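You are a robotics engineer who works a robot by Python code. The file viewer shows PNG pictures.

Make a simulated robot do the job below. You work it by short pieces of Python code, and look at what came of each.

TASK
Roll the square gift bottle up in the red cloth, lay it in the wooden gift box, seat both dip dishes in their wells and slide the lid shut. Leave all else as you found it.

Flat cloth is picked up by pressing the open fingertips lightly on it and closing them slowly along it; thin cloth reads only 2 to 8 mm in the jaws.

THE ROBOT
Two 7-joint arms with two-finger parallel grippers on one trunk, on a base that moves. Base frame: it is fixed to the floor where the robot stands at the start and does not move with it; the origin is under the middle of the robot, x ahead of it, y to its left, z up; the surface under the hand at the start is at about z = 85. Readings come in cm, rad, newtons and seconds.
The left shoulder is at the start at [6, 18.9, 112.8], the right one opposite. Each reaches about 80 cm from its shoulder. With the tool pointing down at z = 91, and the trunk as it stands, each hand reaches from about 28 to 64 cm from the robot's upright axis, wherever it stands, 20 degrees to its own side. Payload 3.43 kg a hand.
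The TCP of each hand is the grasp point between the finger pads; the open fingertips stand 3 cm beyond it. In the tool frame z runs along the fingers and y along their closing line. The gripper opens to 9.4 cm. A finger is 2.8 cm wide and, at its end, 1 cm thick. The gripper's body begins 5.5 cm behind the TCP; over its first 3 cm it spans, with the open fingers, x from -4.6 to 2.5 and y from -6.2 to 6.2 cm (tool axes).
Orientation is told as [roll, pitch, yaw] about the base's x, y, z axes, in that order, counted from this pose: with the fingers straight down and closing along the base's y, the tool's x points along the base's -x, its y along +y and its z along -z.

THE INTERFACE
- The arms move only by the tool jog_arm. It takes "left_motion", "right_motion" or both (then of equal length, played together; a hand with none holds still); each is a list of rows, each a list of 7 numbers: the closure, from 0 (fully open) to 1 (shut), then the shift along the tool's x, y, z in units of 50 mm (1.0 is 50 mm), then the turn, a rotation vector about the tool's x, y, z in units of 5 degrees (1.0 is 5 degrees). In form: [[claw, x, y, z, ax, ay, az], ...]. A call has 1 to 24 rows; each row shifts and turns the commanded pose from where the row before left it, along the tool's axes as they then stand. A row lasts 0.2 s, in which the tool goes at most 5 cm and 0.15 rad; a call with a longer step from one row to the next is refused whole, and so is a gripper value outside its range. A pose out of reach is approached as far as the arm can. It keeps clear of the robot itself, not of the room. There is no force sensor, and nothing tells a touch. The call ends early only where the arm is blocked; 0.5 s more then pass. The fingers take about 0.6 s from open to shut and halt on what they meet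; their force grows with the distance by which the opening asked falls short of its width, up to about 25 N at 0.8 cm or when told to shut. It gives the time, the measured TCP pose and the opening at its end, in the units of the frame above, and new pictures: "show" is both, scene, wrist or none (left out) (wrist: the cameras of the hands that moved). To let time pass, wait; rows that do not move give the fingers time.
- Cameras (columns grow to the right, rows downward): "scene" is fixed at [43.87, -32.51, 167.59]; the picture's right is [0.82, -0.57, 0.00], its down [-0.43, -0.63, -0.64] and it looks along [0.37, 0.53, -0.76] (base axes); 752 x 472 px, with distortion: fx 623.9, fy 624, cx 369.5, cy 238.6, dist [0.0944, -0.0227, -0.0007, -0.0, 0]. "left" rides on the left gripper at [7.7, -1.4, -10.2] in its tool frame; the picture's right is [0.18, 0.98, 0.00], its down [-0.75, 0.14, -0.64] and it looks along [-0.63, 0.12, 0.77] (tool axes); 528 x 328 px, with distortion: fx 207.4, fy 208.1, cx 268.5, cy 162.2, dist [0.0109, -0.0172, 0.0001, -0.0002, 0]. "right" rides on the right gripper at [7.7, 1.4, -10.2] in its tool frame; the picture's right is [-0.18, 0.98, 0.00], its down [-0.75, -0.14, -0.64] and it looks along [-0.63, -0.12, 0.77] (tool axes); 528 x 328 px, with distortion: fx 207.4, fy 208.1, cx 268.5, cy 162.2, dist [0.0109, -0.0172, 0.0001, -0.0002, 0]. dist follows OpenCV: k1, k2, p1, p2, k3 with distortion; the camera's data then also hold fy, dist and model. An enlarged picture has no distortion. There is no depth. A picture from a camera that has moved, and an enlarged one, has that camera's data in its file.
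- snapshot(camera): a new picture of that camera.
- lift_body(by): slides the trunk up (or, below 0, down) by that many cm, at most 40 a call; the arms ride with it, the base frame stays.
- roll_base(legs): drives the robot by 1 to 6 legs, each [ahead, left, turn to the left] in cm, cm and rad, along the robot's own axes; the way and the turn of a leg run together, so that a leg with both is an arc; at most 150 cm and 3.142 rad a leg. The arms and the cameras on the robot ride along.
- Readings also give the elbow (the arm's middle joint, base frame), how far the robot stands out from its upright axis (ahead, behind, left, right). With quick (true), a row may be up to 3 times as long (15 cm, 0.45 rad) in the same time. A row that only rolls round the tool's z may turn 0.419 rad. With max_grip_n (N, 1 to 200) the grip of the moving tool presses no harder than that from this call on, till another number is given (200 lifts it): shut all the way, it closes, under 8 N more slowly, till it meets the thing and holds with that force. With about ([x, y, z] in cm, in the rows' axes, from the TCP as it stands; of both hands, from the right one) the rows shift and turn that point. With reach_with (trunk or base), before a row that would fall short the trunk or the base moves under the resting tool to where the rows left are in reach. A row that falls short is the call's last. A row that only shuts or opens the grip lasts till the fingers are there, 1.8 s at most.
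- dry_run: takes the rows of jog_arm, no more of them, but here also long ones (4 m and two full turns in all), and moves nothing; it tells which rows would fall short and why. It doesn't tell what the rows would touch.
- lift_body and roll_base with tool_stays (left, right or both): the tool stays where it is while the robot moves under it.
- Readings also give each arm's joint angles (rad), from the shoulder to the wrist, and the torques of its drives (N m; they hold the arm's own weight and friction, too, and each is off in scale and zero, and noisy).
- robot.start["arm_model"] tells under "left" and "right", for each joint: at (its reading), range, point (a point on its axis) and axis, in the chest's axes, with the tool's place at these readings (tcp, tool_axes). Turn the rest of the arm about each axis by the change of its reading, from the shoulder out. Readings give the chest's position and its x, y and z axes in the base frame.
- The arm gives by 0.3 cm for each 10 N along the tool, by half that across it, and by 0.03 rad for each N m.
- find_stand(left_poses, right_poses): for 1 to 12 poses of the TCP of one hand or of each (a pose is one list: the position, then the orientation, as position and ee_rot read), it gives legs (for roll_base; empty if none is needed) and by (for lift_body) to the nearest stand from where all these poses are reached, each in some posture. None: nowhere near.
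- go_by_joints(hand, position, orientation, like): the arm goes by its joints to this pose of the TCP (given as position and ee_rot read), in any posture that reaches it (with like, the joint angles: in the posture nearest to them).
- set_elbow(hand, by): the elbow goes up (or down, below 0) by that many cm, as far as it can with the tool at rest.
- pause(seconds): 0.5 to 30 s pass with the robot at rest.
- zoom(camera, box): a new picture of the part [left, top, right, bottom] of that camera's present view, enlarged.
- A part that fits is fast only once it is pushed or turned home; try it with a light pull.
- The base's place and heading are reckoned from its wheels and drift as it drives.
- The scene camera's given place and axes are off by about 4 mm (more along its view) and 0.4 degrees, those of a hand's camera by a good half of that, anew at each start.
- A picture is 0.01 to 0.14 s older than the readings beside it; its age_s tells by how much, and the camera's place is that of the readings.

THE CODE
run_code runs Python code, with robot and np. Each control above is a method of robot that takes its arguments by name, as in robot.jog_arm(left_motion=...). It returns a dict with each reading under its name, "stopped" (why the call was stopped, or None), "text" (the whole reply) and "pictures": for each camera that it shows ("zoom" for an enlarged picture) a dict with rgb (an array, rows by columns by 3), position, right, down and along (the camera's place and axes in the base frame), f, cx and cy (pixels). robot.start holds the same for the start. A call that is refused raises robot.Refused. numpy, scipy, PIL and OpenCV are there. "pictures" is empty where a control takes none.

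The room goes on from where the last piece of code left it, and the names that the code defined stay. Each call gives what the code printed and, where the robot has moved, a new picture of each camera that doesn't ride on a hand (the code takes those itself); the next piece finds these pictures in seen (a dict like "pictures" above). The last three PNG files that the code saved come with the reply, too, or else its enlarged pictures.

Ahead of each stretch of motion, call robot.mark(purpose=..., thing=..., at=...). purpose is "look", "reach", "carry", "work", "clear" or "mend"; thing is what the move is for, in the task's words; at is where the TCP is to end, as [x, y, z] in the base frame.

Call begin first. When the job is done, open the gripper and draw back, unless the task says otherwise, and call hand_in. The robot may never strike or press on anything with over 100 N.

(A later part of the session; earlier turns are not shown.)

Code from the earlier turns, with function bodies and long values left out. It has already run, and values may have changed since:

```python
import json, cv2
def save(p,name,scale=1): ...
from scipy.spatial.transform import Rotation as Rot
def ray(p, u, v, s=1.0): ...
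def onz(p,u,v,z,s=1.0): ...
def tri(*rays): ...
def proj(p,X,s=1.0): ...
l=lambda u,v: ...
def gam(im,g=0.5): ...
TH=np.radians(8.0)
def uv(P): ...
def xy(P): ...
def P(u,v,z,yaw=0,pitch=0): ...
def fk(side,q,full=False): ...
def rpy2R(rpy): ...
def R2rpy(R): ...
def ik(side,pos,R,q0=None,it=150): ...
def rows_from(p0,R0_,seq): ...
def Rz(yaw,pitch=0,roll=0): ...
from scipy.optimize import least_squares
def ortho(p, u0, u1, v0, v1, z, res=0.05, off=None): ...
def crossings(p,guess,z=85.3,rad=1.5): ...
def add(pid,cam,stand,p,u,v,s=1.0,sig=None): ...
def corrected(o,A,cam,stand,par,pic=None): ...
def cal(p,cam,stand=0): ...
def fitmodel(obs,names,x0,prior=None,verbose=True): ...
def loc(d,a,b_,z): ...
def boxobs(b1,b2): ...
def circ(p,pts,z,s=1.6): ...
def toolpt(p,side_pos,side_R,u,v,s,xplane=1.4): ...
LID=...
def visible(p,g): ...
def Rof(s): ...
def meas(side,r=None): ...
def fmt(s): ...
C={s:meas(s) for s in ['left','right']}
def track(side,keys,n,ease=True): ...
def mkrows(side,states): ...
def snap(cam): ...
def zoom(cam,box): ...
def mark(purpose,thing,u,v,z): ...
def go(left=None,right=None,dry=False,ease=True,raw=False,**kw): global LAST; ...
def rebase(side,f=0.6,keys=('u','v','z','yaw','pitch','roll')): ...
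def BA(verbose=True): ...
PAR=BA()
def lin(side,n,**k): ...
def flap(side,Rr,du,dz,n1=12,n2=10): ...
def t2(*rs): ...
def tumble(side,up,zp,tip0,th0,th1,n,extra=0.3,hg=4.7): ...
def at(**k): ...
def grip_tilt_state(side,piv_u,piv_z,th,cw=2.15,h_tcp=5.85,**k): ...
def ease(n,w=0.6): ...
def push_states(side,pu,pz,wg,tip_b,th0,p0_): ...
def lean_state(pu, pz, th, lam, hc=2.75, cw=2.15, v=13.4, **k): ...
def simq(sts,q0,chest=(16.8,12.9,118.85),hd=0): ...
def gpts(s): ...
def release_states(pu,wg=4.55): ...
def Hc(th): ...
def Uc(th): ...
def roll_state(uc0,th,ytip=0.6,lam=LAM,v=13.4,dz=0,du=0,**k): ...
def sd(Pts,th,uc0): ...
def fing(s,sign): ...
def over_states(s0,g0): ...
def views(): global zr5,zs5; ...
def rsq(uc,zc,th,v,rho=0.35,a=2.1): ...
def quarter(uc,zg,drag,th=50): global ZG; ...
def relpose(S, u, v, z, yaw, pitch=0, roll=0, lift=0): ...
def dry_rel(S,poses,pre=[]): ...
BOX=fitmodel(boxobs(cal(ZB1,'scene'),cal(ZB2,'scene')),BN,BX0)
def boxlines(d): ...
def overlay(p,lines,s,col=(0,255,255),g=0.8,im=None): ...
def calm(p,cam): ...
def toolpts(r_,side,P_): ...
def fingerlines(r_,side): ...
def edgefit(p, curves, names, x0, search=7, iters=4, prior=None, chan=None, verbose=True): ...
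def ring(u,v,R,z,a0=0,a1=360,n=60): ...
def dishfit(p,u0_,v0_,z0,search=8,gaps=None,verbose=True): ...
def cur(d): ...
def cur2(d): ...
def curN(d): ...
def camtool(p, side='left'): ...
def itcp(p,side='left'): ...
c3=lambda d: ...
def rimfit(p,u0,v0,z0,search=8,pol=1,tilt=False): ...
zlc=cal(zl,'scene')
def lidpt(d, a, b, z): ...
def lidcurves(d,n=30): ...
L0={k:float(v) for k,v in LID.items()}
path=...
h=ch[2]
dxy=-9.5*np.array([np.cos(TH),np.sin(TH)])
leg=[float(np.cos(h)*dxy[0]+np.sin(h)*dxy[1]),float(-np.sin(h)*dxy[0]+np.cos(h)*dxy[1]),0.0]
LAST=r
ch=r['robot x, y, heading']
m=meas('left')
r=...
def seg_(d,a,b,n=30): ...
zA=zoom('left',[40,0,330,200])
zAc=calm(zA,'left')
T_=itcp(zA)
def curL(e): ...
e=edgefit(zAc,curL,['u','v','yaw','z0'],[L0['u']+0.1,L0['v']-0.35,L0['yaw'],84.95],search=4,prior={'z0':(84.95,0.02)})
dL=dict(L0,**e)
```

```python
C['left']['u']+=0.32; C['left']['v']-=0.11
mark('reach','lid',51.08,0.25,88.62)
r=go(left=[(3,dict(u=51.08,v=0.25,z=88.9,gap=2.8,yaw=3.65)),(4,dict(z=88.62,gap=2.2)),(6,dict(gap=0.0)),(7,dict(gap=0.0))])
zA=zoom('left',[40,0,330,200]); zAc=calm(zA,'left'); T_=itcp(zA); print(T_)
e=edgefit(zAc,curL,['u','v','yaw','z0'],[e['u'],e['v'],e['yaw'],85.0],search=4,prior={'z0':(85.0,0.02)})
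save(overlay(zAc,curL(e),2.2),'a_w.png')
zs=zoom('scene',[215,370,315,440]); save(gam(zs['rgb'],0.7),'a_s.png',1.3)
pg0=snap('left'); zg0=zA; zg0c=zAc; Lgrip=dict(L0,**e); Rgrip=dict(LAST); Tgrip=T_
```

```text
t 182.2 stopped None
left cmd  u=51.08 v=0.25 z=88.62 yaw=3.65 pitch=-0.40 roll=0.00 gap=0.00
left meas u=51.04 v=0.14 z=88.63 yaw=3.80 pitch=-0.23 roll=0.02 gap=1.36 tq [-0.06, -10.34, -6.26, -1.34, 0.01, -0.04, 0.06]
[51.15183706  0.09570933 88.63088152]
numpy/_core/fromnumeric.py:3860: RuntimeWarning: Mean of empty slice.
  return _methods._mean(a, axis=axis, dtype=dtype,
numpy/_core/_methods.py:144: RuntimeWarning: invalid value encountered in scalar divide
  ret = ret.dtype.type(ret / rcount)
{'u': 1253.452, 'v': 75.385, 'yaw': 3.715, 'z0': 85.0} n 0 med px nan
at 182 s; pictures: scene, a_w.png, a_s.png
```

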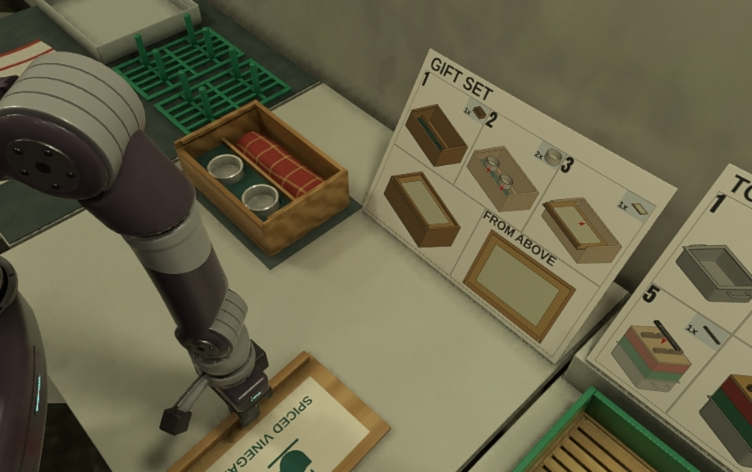

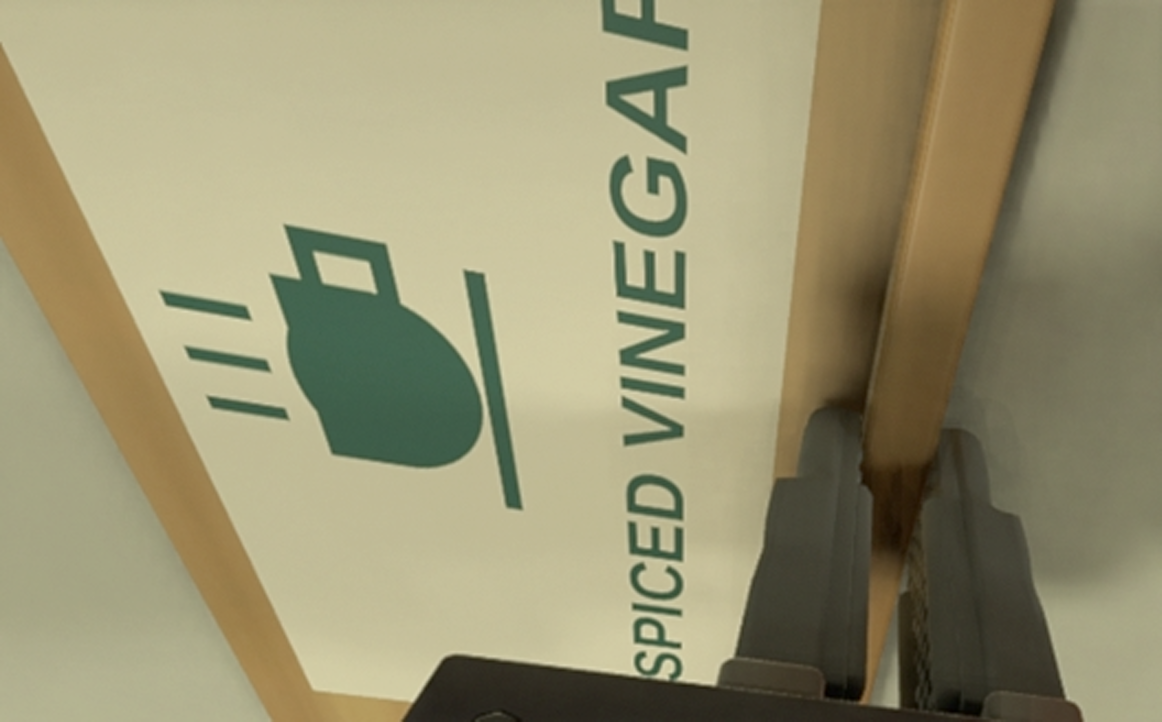

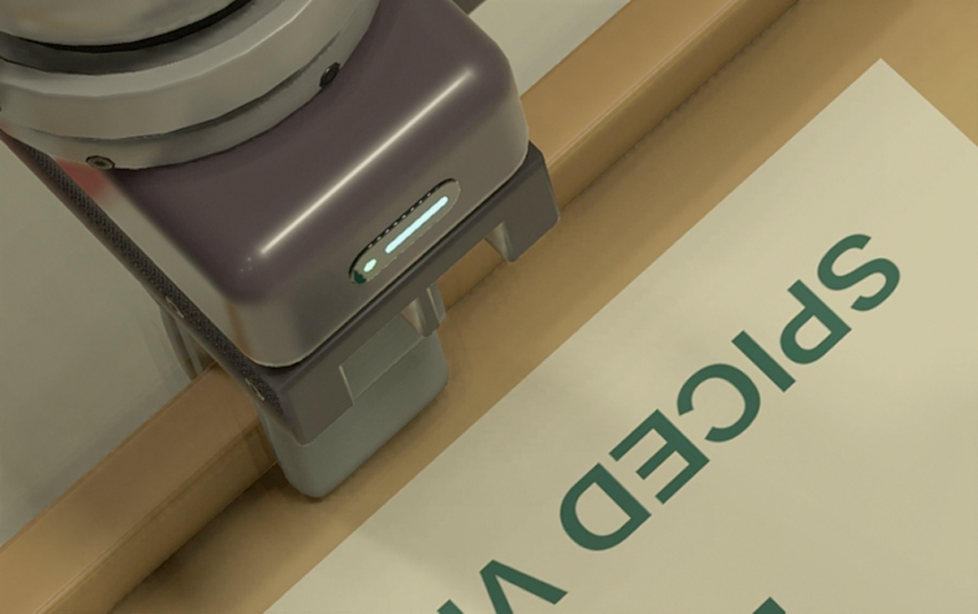

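```python
zg=zoom('left',[225,85,310,185]); save(gam(zg['rgb'],0.6),'a_z.png',1.6)
zg0=zoom('left',[0,0,340,215]); zg0c=calm(zg0,'left')
def curL(e):
    d=dict(L0,**e); L2=d['L']/2
    return [seg_(d,(-5.5,0,d['hb']),(-1.8,0,d['hb'])), seg_(d,(-5.5,d['b1'],d['hb']),(-1.8,d['b1'],d['hb'])), seg_(d,(L2,14.5,d['t']),(L2,16.2,d['t']),10), seg_(d,(-4,d['W'],d['t']),(11.5,d['W'],d['t']))]
e=edgefit(zg0c,curL,['u','v','yaw','z0'],[51.05,0.75,0.064,84.95],search=5,prior={'z0':(84.95,0.02),'u':(51.05,0.2)})
save(overlay(zg0c,curL(e),2.2),'a_w.png')
r=robot.snapshot(camera='left'); print(r.get('left_finger_gap'))
```

```text
{'u': 50.923, 'v': 0.698, 'yaw': 0.068, 'z0': 84.935} n 94 med px 0.26
None
at 182 s; pictures: a_z.png, a_w.png
```

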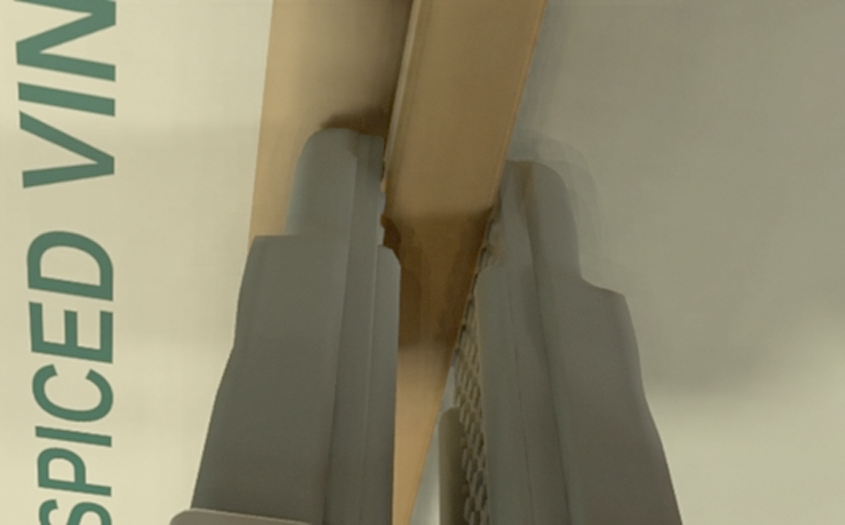

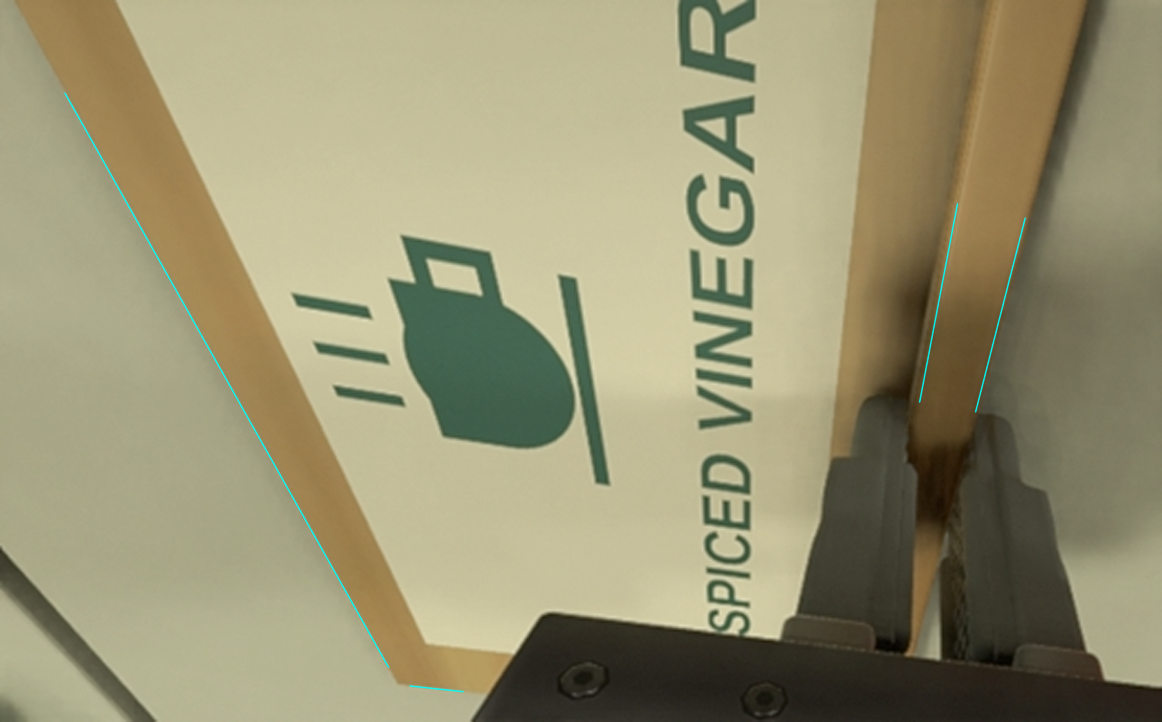

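```python
Lgrip=dict(L0,**e); Tgrip=itcp(zg0); Rgrip=rpy2R(LAST['left_ee_rot'])
mark('carry','lid',52.5,33.0,96.2)
r=go(left=[(5,dict(u=51.2,v=1.0,z=93.5))])
zg1=zoom('left',[0,0,340,215]); zg1c=calm(zg1,'left')
bl=(0.5*zg0['rgb'].astype(float)+0.5*zg1['rgb'].astype(float))
save(bl,'a_w.png',2.2)
zs=zoom('scene',[150,300,400,472]); save(gam(zs['rgb'],0.7),'a_s.png',1.3)
```

```text
t 183.6 stopped None
left cmd  u=51.20 v=1.00 z=93.50 yaw=3.65 pitch=-0.40 roll=0.00 gap=0.00
left meas u=51.20 v=0.93 z=93.59 yaw=3.97 pitch=-0.27 roll=0.25 gap=1.35 tq [-0.46, -10.29, -7.7, -2.23, -0.05, 0.03, 0.05]
at 184 s; pictures: scene, a_w.png, a_s.png
```

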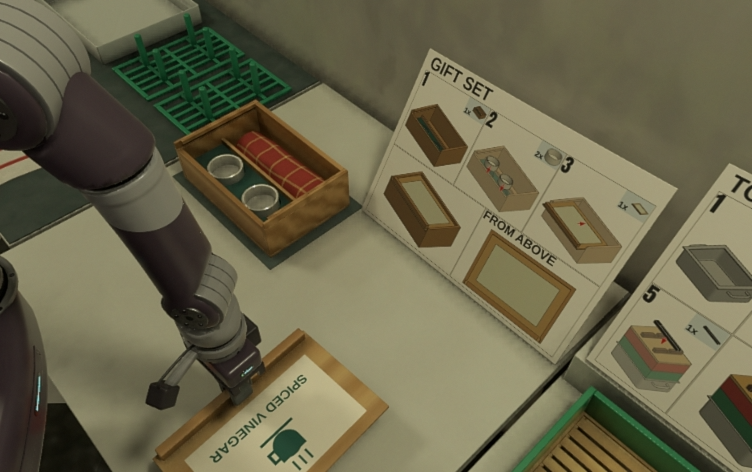

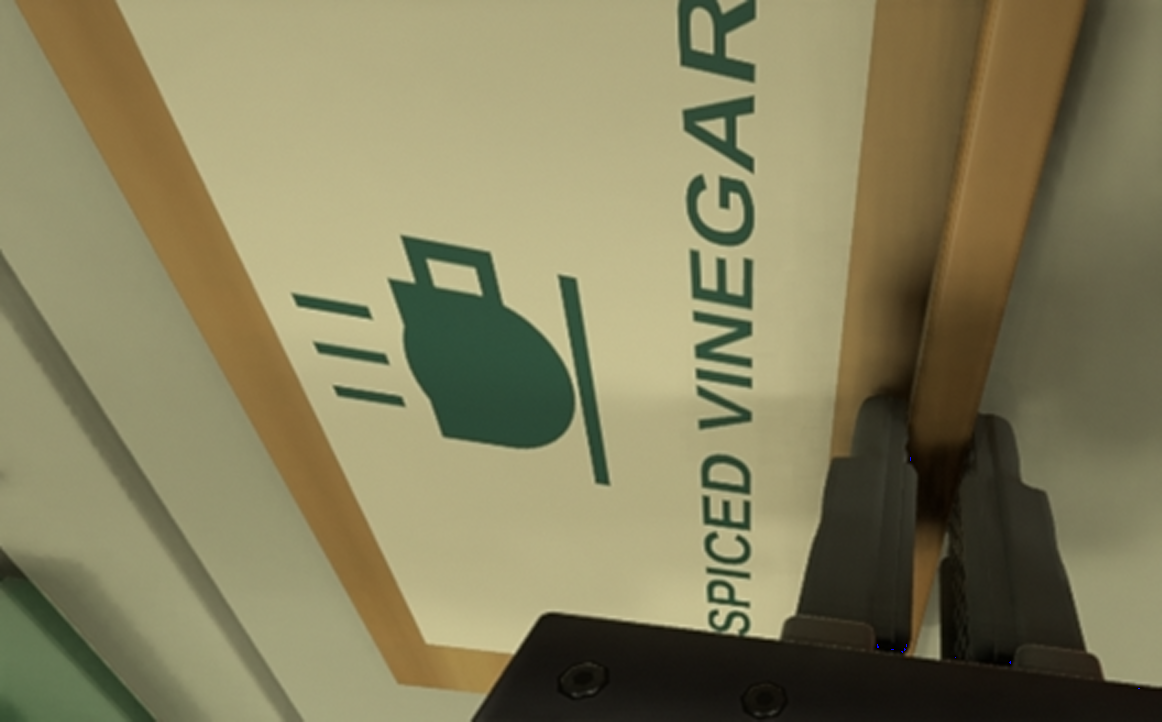

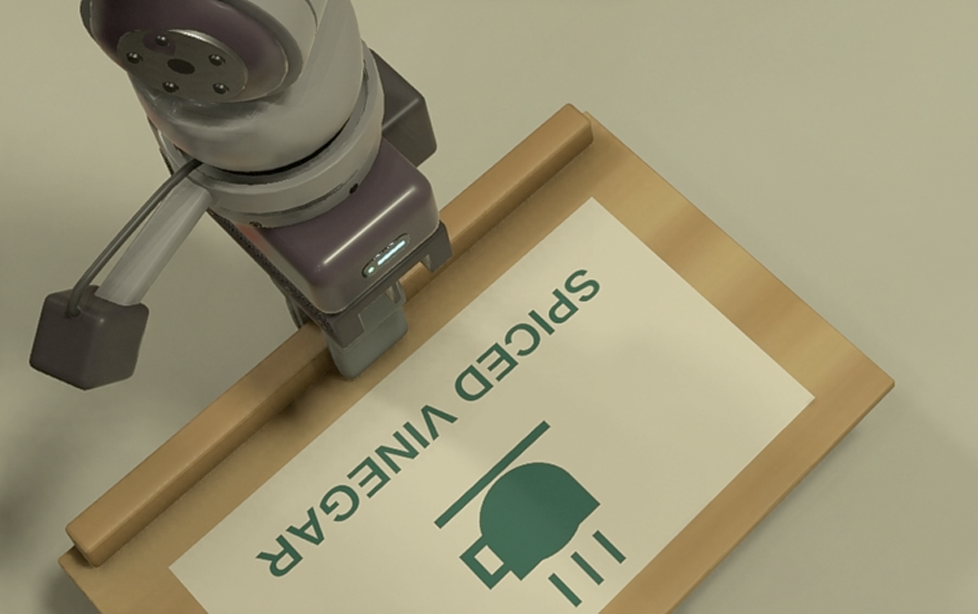

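```python
keys=[(3,dict(u=51.3,v=4.2,z=96.3,yaw=17)),(7,dict(u=51.5,v=14.0,z=98.4,yaw=48)),(11,dict(u=51.8,v=27.0,z=98.3,yaw=78)),(14,dict(u=52.4,v=32.6,z=97.1,yaw=89.7,pitch=-0.45,roll=0.15)),(16,dict(u=53.1,v=32.9,z=96.0,yaw=90.2))]
st=track('left',keys,16); worst=9
prev=dict(C['left'])
for s in st:
    for f in (0.33,0.66,1):
        q={k:prev[k]+(s[k]-prev[k])*f for k in s}; a=np.radians(q['yaw'])
        pts=[(aa,bb) for aa in np.linspace(-12.5,12.5,26) for bb in (-0.7,16)]+[(aa,bb) for aa in (-12.5,12.5) for bb in np.linspace(-0.7,16,18)]
        P=np.array([[q['u']+np.cos(a)*x+np.sin(a)*y,q['v']+np.sin(a)*x-np.cos(a)*y,q['z']-3.7] for x,y in pts])
        dd_=np.c_[np.maximum(70.2-P[:,0],0),np.maximum(np.maximum(20.0-P[:,1],P[:,1]-46.1),0),np.maximum(P[:,2]-93.65,0)]
        worst=min(worst,np.linalg.norm(dd_,axis=1).min())
    prev=s
print('clearance',worst)
if worst>0.8:
    r=go(left=keys)
    pl=snap('left'); save(gam(pl['rgb'],0.8),'a_w.png',2.2)
    zs=zoom('scene',[60,110,360,330]); save(gam(zs['rgb'],0.7),'a_s.png',1.6)
```

```text
clearance 0.9517755677338462
t 187.3 stopped None
left cmd  u=53.10 v=32.90 z=96.00 yaw=90.20 pitch=-0.45 roll=0.15 gap=0.00
left meas u=52.86 v=32.80 z=96.00 yaw=90.38 pitch=-0.23 roll=0.23 gap=1.35 tq [0.11, -7.43, -6.95, -2.09, 0.11, -0.08, -0.01]
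at 187 s; pictures: scene, a_w.png, a_s.png
```

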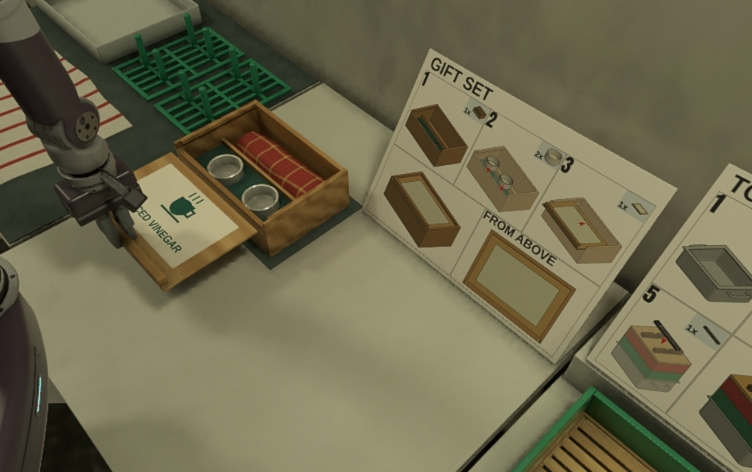

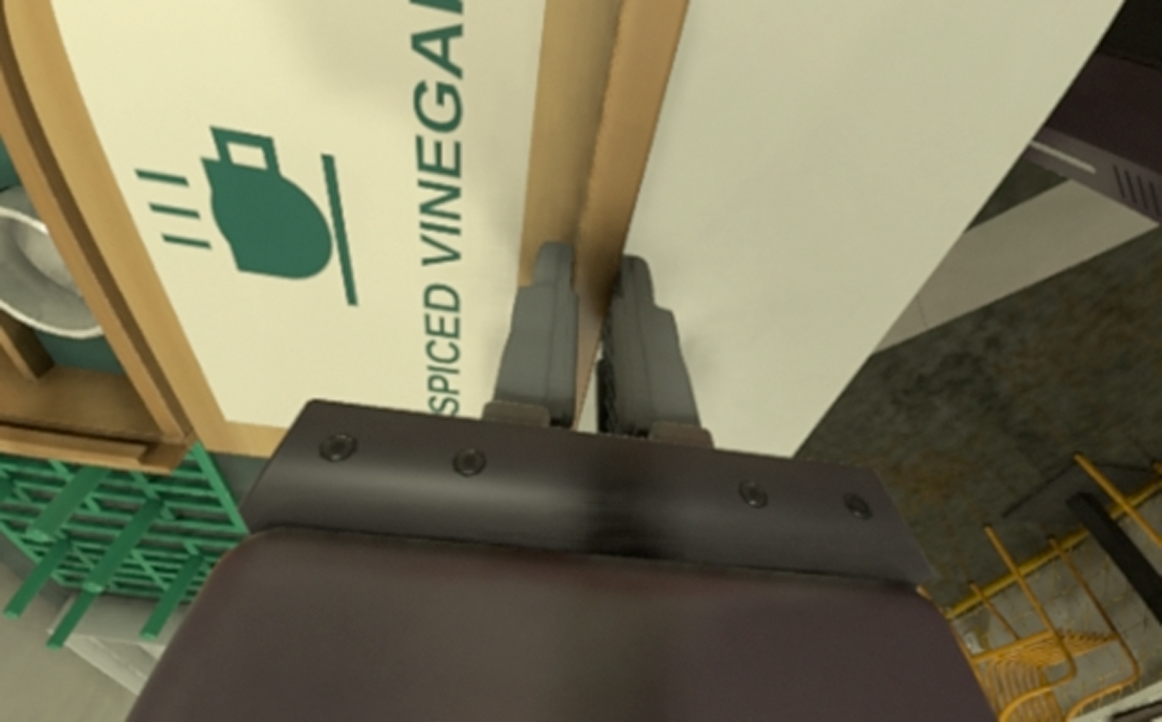

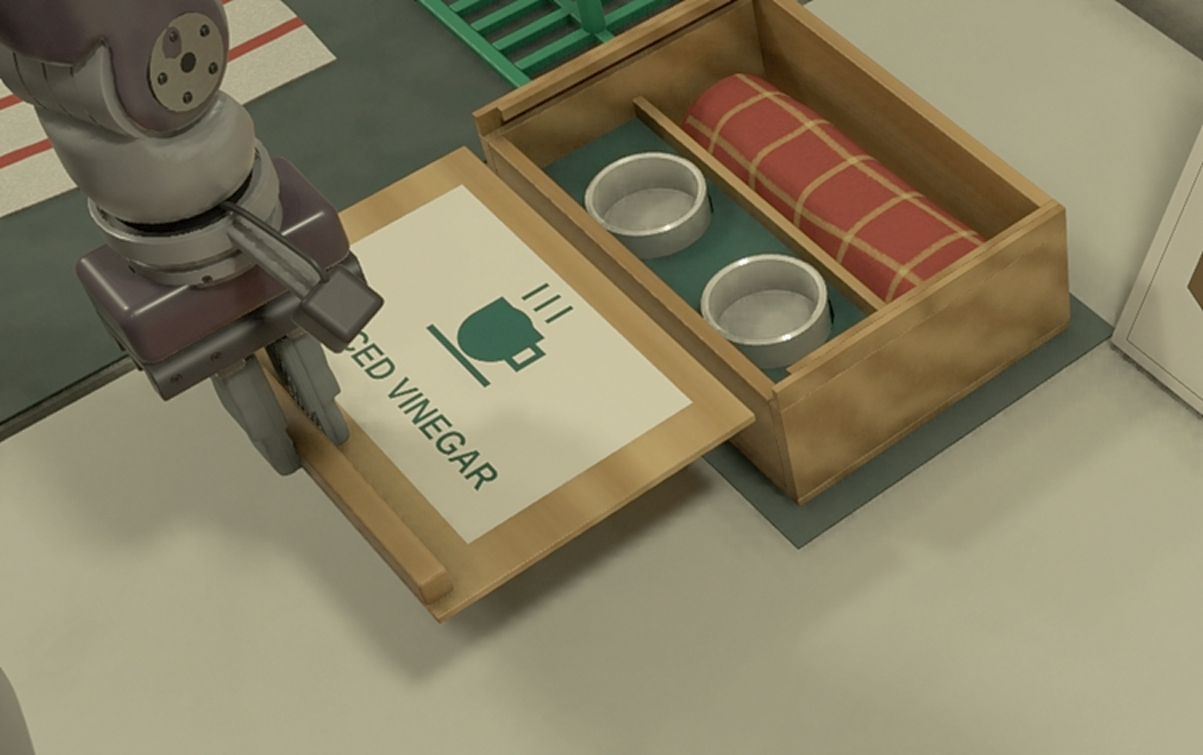

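```python
zL=zoom('scene',[155,130,215,172]); zR=zoom('scene',[225,205,285,247]); zW=zoom('left',[30,160,130,230])
zLc=cal(zL,'scene'); zRc=cal(zR,'scene'); zWc=calm(zW,'left')
save(gam(zL['rgb'],0.7),'a_L.png',1.5); save(gam(zR['rgb'],0.7),'a_R.png',1.5); save(gam(zW['rgb'],0.7),'a_W.png',2)
print(zL['rgb'].shape,zW['rgb'].shape)
```

```text
(472, 752, 3) (328, 528, 3)
at 187 s; pictures: a_L.png, a_R.png, a_W.png
```

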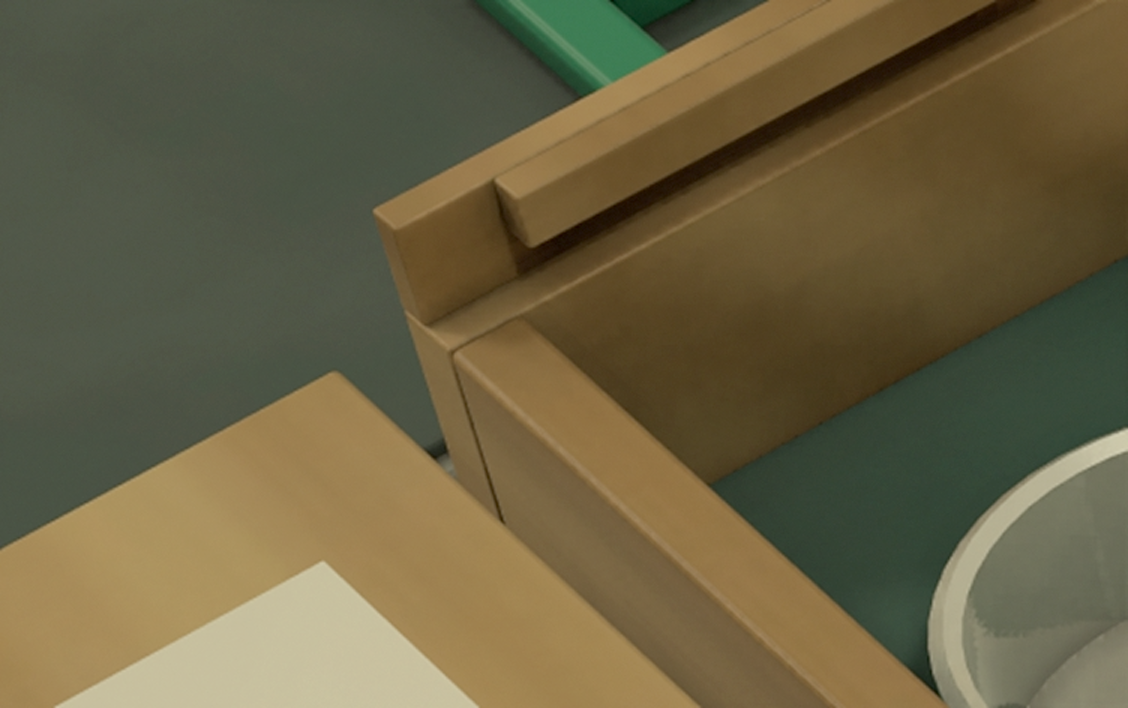

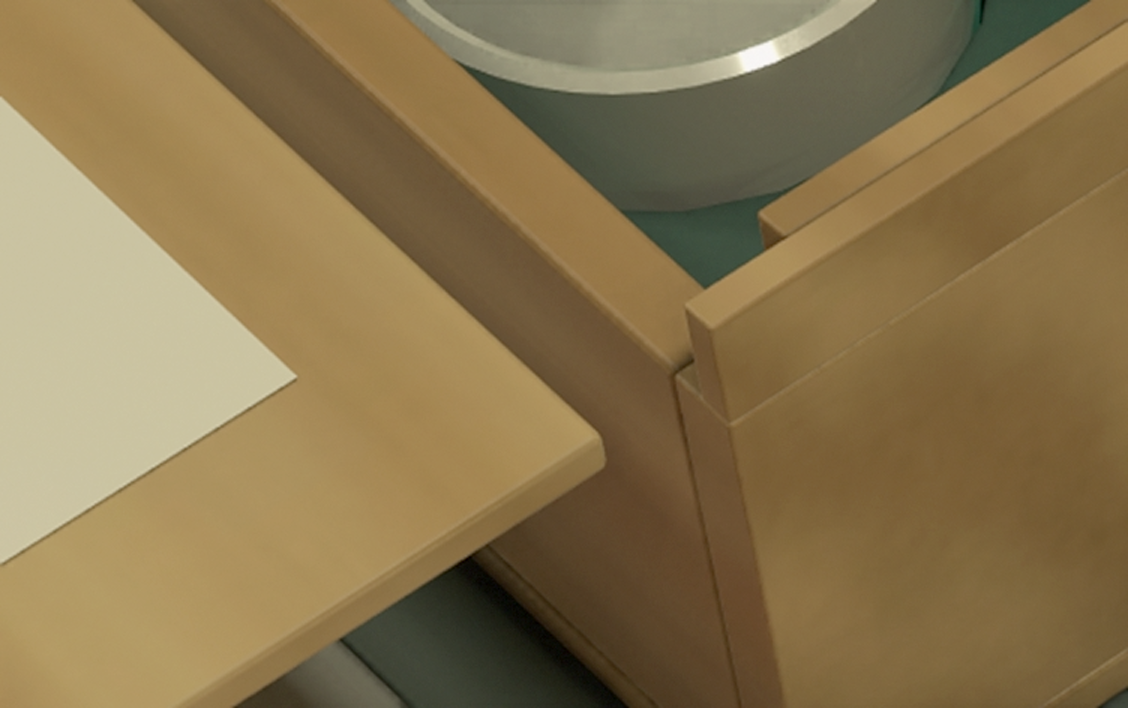

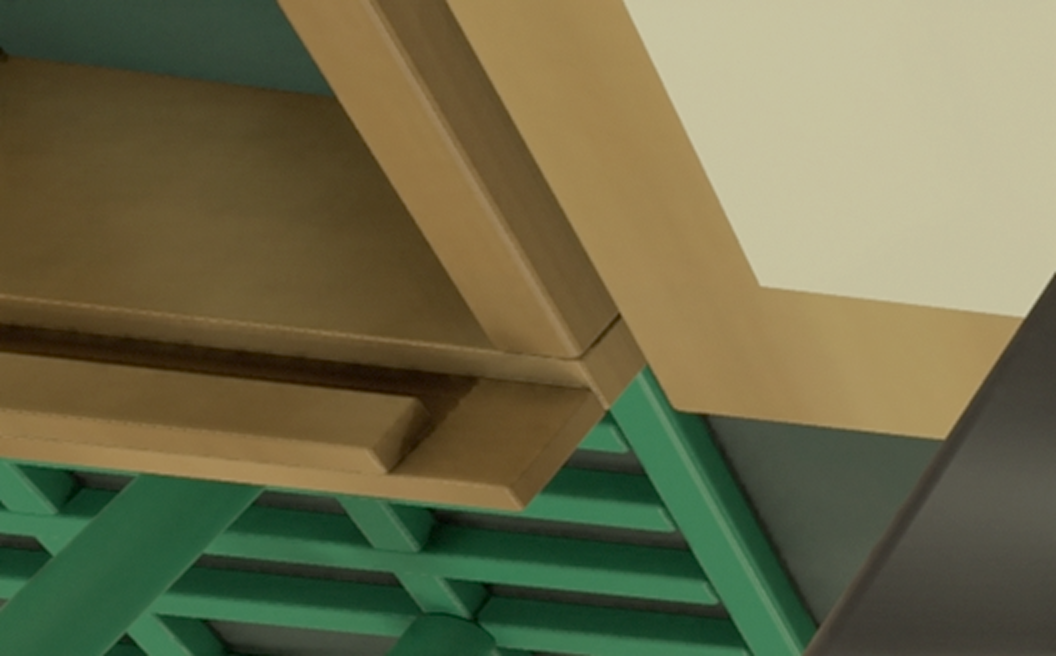

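```python
B={k:float(v) for k,v in BOX.items()}; zb=PAR['T']+0.15
def bp(d,a,b,z): return loc(d,a,b,zb+z)
zS=zoom('scene',[100,135,290,300]); zSc=cal(zS,'scene')
zW2=zoom('left',[0,0,330,225]); zW2c=calm(zW2,'left')
def movecam(p,x,o=None):
    q=dict(p); R=Rot.from_rotvec(x[3:]).as_matrix()
    q['position']=np.array(p['position'])+x[:3]
    q['right'],q['down'],q['along']=[R@np.array(p[k]) for k in ('right','down','along')]; return q
def bpts(d):
    L2=d['L']/2;t=d['t'];t1=d['t1'];H=d['H'];hg=d['hg'];hl=d['hl'];ld=d['lead']
    return dict(a=(0,L2,H),b=(0,L2-t1,H),c=(0,L2-t1,hg),d=(0,L2,hg),e=(0,L2-t,hg),f=(ld,L2-t,H),g=(ld,L2-t1,H),h=(ld,L2-t,hl),
                B=(0,-L2+t1,H),A=(0,-L2,H),D=(0,-L2,hg),E=(0,-L2+t,hg),F=(ld,-L2+t,H))
oL=dict(a=(373,210),b=(394,230),c=(426,324),d=(406,312),e=(450,350),f=(519,198),g=(496,179),h=(531,248))
oR=dict(B=(686,305),A=(709,329),D=(730,425),E=(677,374),F=(758,212))
oW=dict(a=(523,510),b=(512,487),c=(593,388),d=(609,410),e=(580,359),f=(370,448),g=(388,472),h=(415,397))
nm=['u','v','yaw','L','t','t1','hg','hl','lead']
def res(x):
    d=dict(B,**dict(zip(nm,x))); P=bpts(d); w=movecam(zWc,np.r_[x[9:12],0,0,0]); r_=[]
    for p,o,s in ((zLc,oL,1.5),(zRc,oR,1.5),(w,oW,2)):
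        for k,q in o.items():
            X=bp(d,*P[k]); r_+=list((proj(p,X,s)[0]-q)/(p['f']*s)*np.linalg.norm(X-p['position']))
    return np.array(r_)
sol=least_squares(res,[B[k] for k in nm]+[0,0,0]); B2=dict(B,**dict(zip(nm,map(float,sol.x))))
print({k:round(B2[k],3) for k in nm},'cam shift',uv(sol.x[9:12]).round(3),'rms',np.sqrt((sol.fun**2).mean()).round(3))
wsh=np.r_[sol.x[9:12],0,0,0]; zWm=movecam(zWc,wsh)
def tri2(a,b):
    A=np.zeros((3,3));y=np.zeros(3)
    for o,d in (a,b):
        d=d/np.linalg.norm(d); M=np.eye(3)-np.outer(d,d); A+=M; y+=M@o
    X=np.linalg.solve(A,y); return X,np.linalg.norm(np.cross(X-a[0],a[1]/np.linalg.norm(a[1])))
def inbox(d,X):
    p=uv(X); c,s=np.cos(d['yaw']),np.sin(d['yaw']); du,dv=p[0]-d['u'],p[1]-d['v']
    return np.array([c*du+s*dv,-s*du+c*dv,p[2]-zb-d['hg']])
X,er=tri2(ray(zLc,336,371,1.5),ray(zWm,673,410,2)); print('lid corner L (ahead, left, over groove floor)',inbox(B2,X).round(3),er.round(3))
Xl,er=tri2(ray(zLc,324,561,1.5),ray(zWm,760,287,2)); print('label corner L',inbox(B2,Xl).round(3),er.round(3))
print('R corner at same z',inbox(B2,onz(zRc,599,432,X[2],1.5)).round(3),'label R',inbox(B2,onz(zRc,297,378,Xl[2],1.5)).round(3))
print('groove half width',B2['L']/2-B2['t1'],'groove height',B2['hl']-B2['hg'])
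save(zS,'a_S.png',1.5)
```

```text
{'u': 70.069, 'v': 33.313, 'yaw': 0.006, 'L': 26.014, 't': 0.872, 't1': 0.404, 'hg': 7.125, 'hl': 7.825, 'lead': 1.202} cam shift [-0.106  0.209 -0.16 ] rms 0.017
lid corner L (ahead, left, over groove floor) [-1.25  12.151  0.482] 0.011
label corner L [-2.882  9.727  0.508] 0.021
R corner at same z [ -1.155 -12.611   0.482] label R [ -2.845 -10.157   0.508]
groove half width 12.60313724563566 groove height 0.7002539489989461
at 187 s; pictures: a_S.png
```

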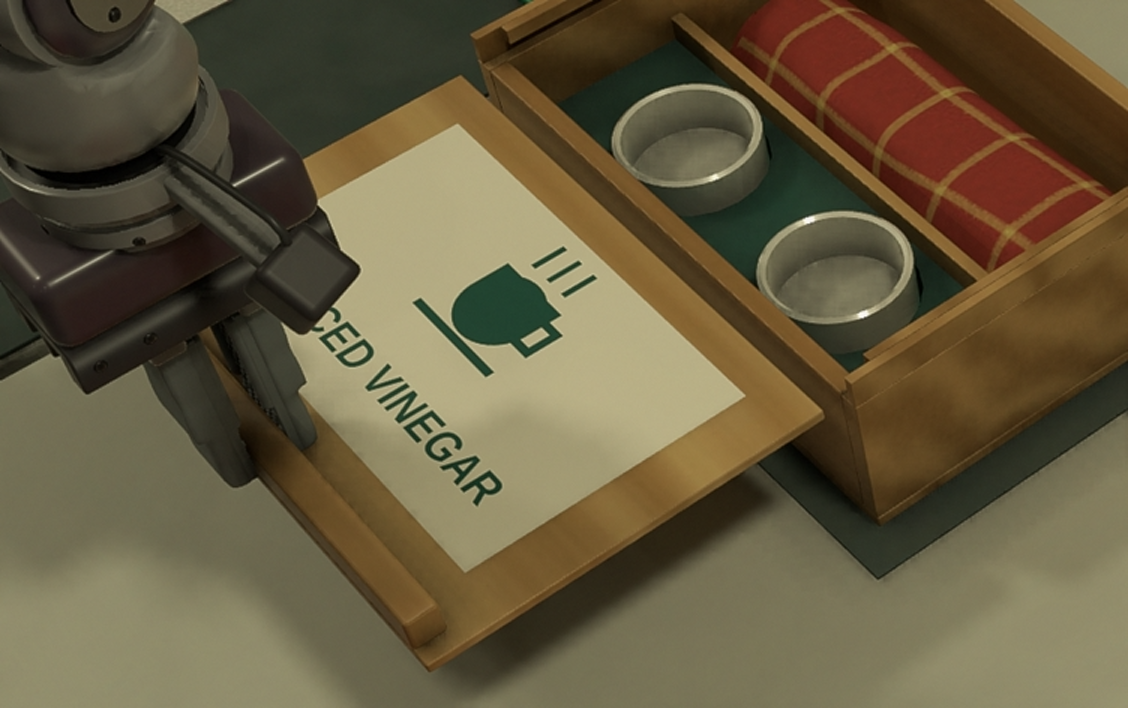

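```python
def fb(a,b,z): return bp(B2,a,b,B2['hg']+z)
def sg(p0,p1,n=20): return np.array([fb(*(np.array(p0)*(1-f)+np.array(p1)*f)) for f in np.linspace(0,1,n)])
zR2=zoom('scene',[235,218,268,245]); zR2c=cal(zR2,'scene'); print(zR2['f']/623.9)
im=cv2.resize(gam(zR2['rgb'],0.7),None,fx=1.6,fy=1.6,interpolation=cv2.INTER_CUBIC)
im0=im.copy()
for z_,col in ((0.48,(0,255,255)),(0.03,(255,0,0)),(-0.07,(255,255,0))):
    im=overlay(zR2c,[sg((-3.6,-12.64,z_),(-2.6,-12.64,z_))],1.6,col=col,im=im)
save(im,'a_R.png')
# dense plane fit of the label between scene and wrist
from scipy import ndimage as ndi
zW2m=movecam(zW2c,wsh)
def greenness(p): 
    g=p['rgb'].astype(float); g=g[...,0]; return ndi.gaussian_filter(g,0.8)
gS=greenness(zS); gW=greenness(zW2)
aa,bb=np.meshgrid(np.arange(-13.6,-3.0,0.04),np.arange(-5.5,8.5,0.04))
def plane(x): 
    z=x[0]+x[1]*(aa+8)+x[2]*bb
    c,s=np.cos(B2['yaw']),np.sin(B2['yaw']); U=B2['u']+c*aa-s*bb; V=B2['v']+s*aa+c*bb
    return np.c_[(np.cos(TH)*U-np.sin(TH)*V).ravel(),(np.sin(TH)*U+np.cos(TH)*V).ravel(),(zb+B2['hg']+z).ravel()]
def samp(p,g,X):
    q=proj(p,X); v=ndi.map_coordinates(g,[q[:,1],q[:,0]],order=1,mode='constant',cval=np.nan).reshape(aa.shape); return v
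X0=plane([0.5,0,0]); a_=samp(zSc,gS,X0); b_=samp(zW2m,gW,X0)
save(np.nan_to_num(np.hstack([a_,b_]))[::-1],'a_S.png',2)
```

```text
15.975156275044078
at 187 s; pictures: a_R.png, a_S.png
```

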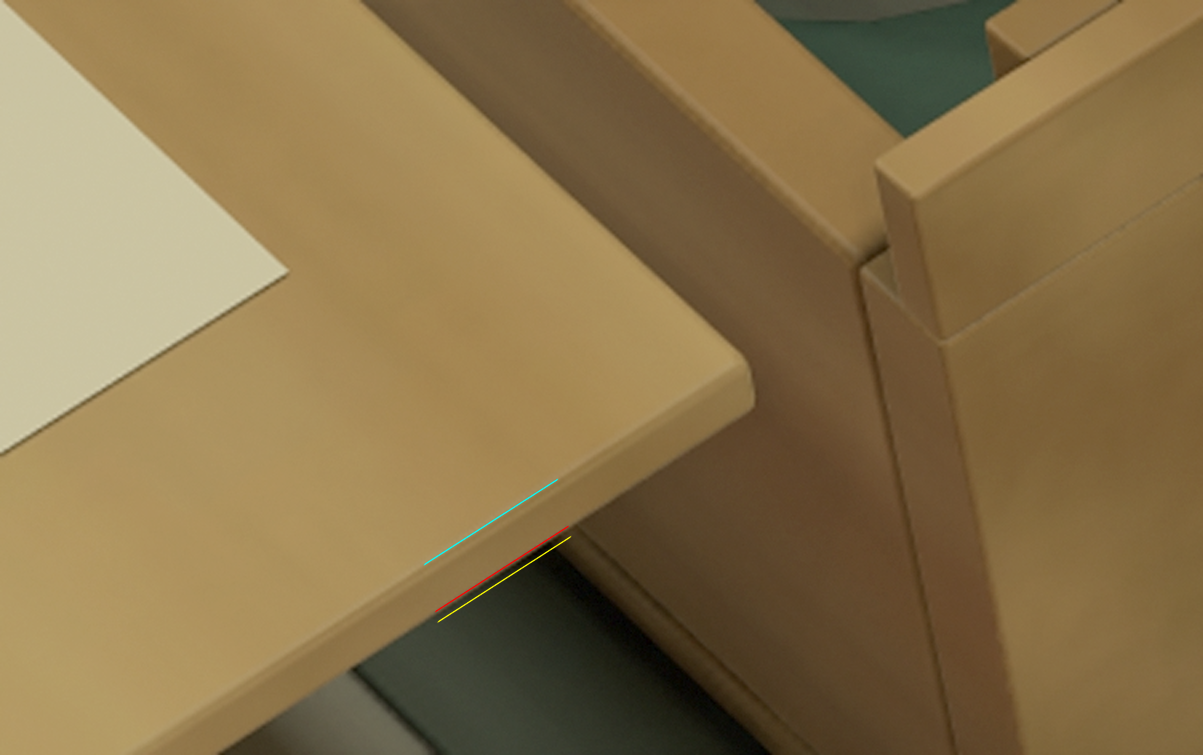

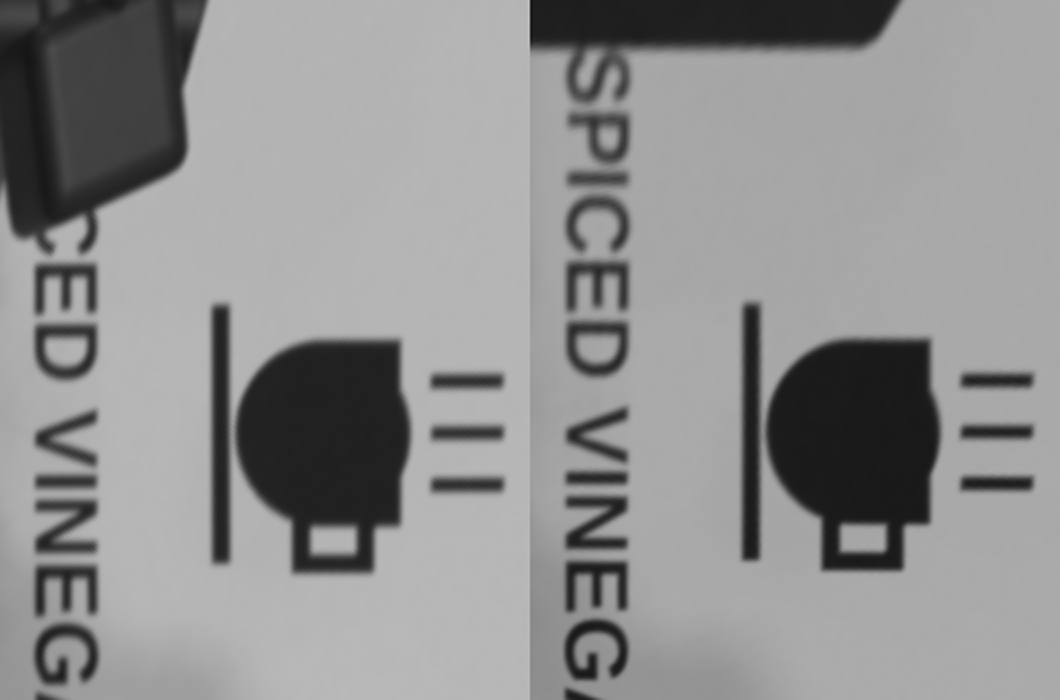

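```python
def edgepts(p,X,search=4,pol=0,chan=None):
    img=p['rgb'].astype(np.float32); g=img.mean(2) if chan is None else chan(img); g=ndi.gaussian_filter(g,0.8)
    q=proj(p,X); t=np.gradient(q,axis=0); n=np.c_[t[:,1],-t[:,0]]; n/=np.linalg.norm(n,axis=1)[:,None]
    ss=np.arange(-search-1,search+1.01,0.1); prof=ndi.map_coordinates(g,[q[:,1,None]+n[:,1,None]*ss,q[:,0,None]+n[:,0,None]*ss],order=3,mode='nearest')
    gr=np.gradient(prof,axis=1); gr=np.abs(gr) if pol==0 else gr*pol; gr=gr[:,10:-10]; k=gr.argmax(1)
    ok=(k>0)&(k<gr.shape[1]-1)&(q[:,0]>3)&(q[:,1]>3)&(q[:,0]<g.shape[1]-4)&(q[:,1]<g.shape[0]-4)
    return (q+n*ss[10:-10][k][:,None])[ok]
def planeof(p,Q):
    D=np.array([ray(p,a,b,1.0)[1] for a,b in Q]); D/=np.linalg.norm(D,axis=1)[:,None]
    w=np.ones(len(D))
    for _ in range(4):
        n=np.linalg.svd(D*w[:,None])[2][-1]; r_=np.abs(D@n); w=1/np.sqrt(1+(r_/(2*np.median(r_)+1e-9))**2)
    return n,n@np.array(p['position'])
def linetri(P1,P2,bs):
    out=[]
    for b in bs:
        X0=fb(0,b,0); eb=fb(0,b+1,0)-X0
        X=np.linalg.solve(np.array([P1[0],P2[0],eb]),[P1[1],P2[1],eb@X0]); out.append(inbox(B2,X))
    return np.array(out).round(3)
zW3=zoom('left',[0,40,150,215]); zW3m=movecam(calm(zW3,'left'),wsh)
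zS3=zoom('scene',[165,140,275,240]); zS3c=cal(zS3,'scene')
hf=B2['hf']-B2['hg']
for name,mk in [('wall inner edge',lambda b0,b1:sg((B2['t'],b0,hf),(B2['t'],b1,hf),40)),('label edge',lambda b0,b1:sg((-2.87,b0,0.5),(-2.87,b1,0.5),40)),('lid edge',lambda b0,b1:sg((-1.2,b0,0.47),(-1.2,b1,0.47),40))]:
    Qs=edgepts(zS3c,mk(-9.5,9),5); Qw=edgepts(zW3m,mk(-3,9.2),4)
    print(name,len(Qs),len(Qw)); print(linetri(planeof(zS3c,Qs),planeof(zW3m,Qw),[-12.4,0,12.4]))
mask=((aa>-10.2)&(bb<3)&(bb>-3.5))|((aa<-11)&(bb<2.8)&(bb>-5))
def resd(x):
    X=plane(x); a_=samp(zSc,gS,X); b_=samp(zW2m,gW,X)
    a_=ndi.gaussian_filter(np.nan_to_num(a_,nan=150),1.5); b_=ndi.gaussian_filter(np.nan_to_num(b_,nan=150),1.5)
    return (a_-(x[3]*b_+x[4]))[mask][::3]
s2=least_squares(resd,[0.5,0,0,1,0],x_scale=[0.05,0.005,0.005,0.1,10],diff_step=None); print(s2.x.round(4))
```

```text
wall inner edge 39 38
[[  0.874 -12.4    -0.079]
 [  0.854   0.     -0.033]
 [  0.834  12.4     0.013]]
label edge 40 40
[[ -2.793 -12.4     0.415]
 [ -2.841   0.      0.47 ]
 [ -2.89   12.4     0.524]]
lid edge 40 40
[[ -1.126 -12.4     0.36 ]
 [ -1.181   0.      0.409]
 [ -1.236  12.4     0.458]]
[4.2410e-01 1.4500e-02 4.0000e-03 1.0303e+00 6.4614e+00]
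at 187 s; pictures: 463_zoom.png, 464_zoom.png
```

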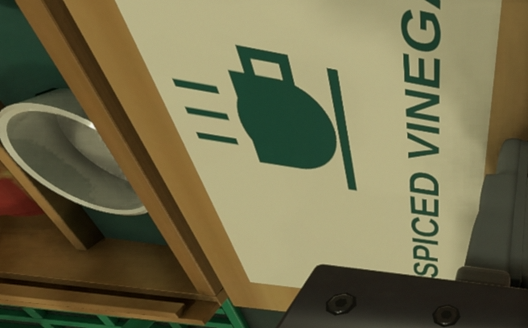

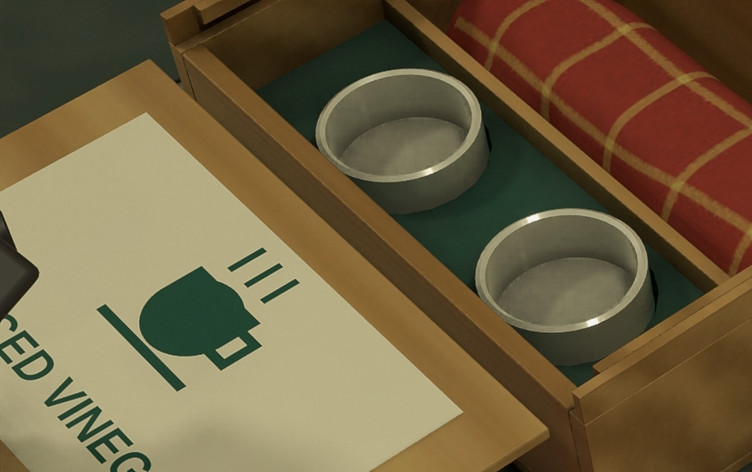

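```python
mark('work','lid',71.2,33.2,96.1)
r=go(left=[(3,dict(u=54.05,v=33.13,z=96.22,yaw=90.08))])
def subcorner(p,q,s,win=9):
    g=cv2.cvtColor(p['rgb'].astype(np.uint8),cv2.COLOR_RGB2GRAY).astype(np.float32)
    c=np.array([[q]],np.float32); cv2.cornerSubPix(g,c,(win,win),(-1,-1),(3,50,0.01)); return c[0,0]
def shots():
    global zL,zR,zW,zLc,zRc,zWc,zW3,zS3,zS3c
    zL=zoom('scene',[155,130,215,172]); zR=zoom('scene',[225,205,285,247]); zW=zoom('left',[30,160,130,230])
    zLc=cal(zL,'scene'); zRc=cal(zR,'scene'); zWc=calm(zW,'left')
    zW3=zoom('left',[0,40,150,215]); zS3=zoom('scene',[165,140,275,240]); zS3c=cal(zS3,'scene')
    save(gam(zL['rgb'],0.7),'a_L.png',1.5); save(gam(zR['rgb'],0.7),'a_R.png',1.5); save(gam(zW['rgb'],0.7),'a_W.png',2)
shots()
```

```text
t 188.8 stopped None
left cmd  u=54.05 v=33.13 z=96.22 yaw=90.08 pitch=-0.45 roll=0.15 gap=0.00
left meas u=53.81 v=33.12 z=96.35 yaw=90.38 pitch=-0.23 roll=0.23 gap=1.35 tq [-0.16, -8.2, -6.8, -2.12, 0.1, -0.09, -0.01]
at 189 s; pictures: scene, a_L.png, a_R.png, a_W.png
```

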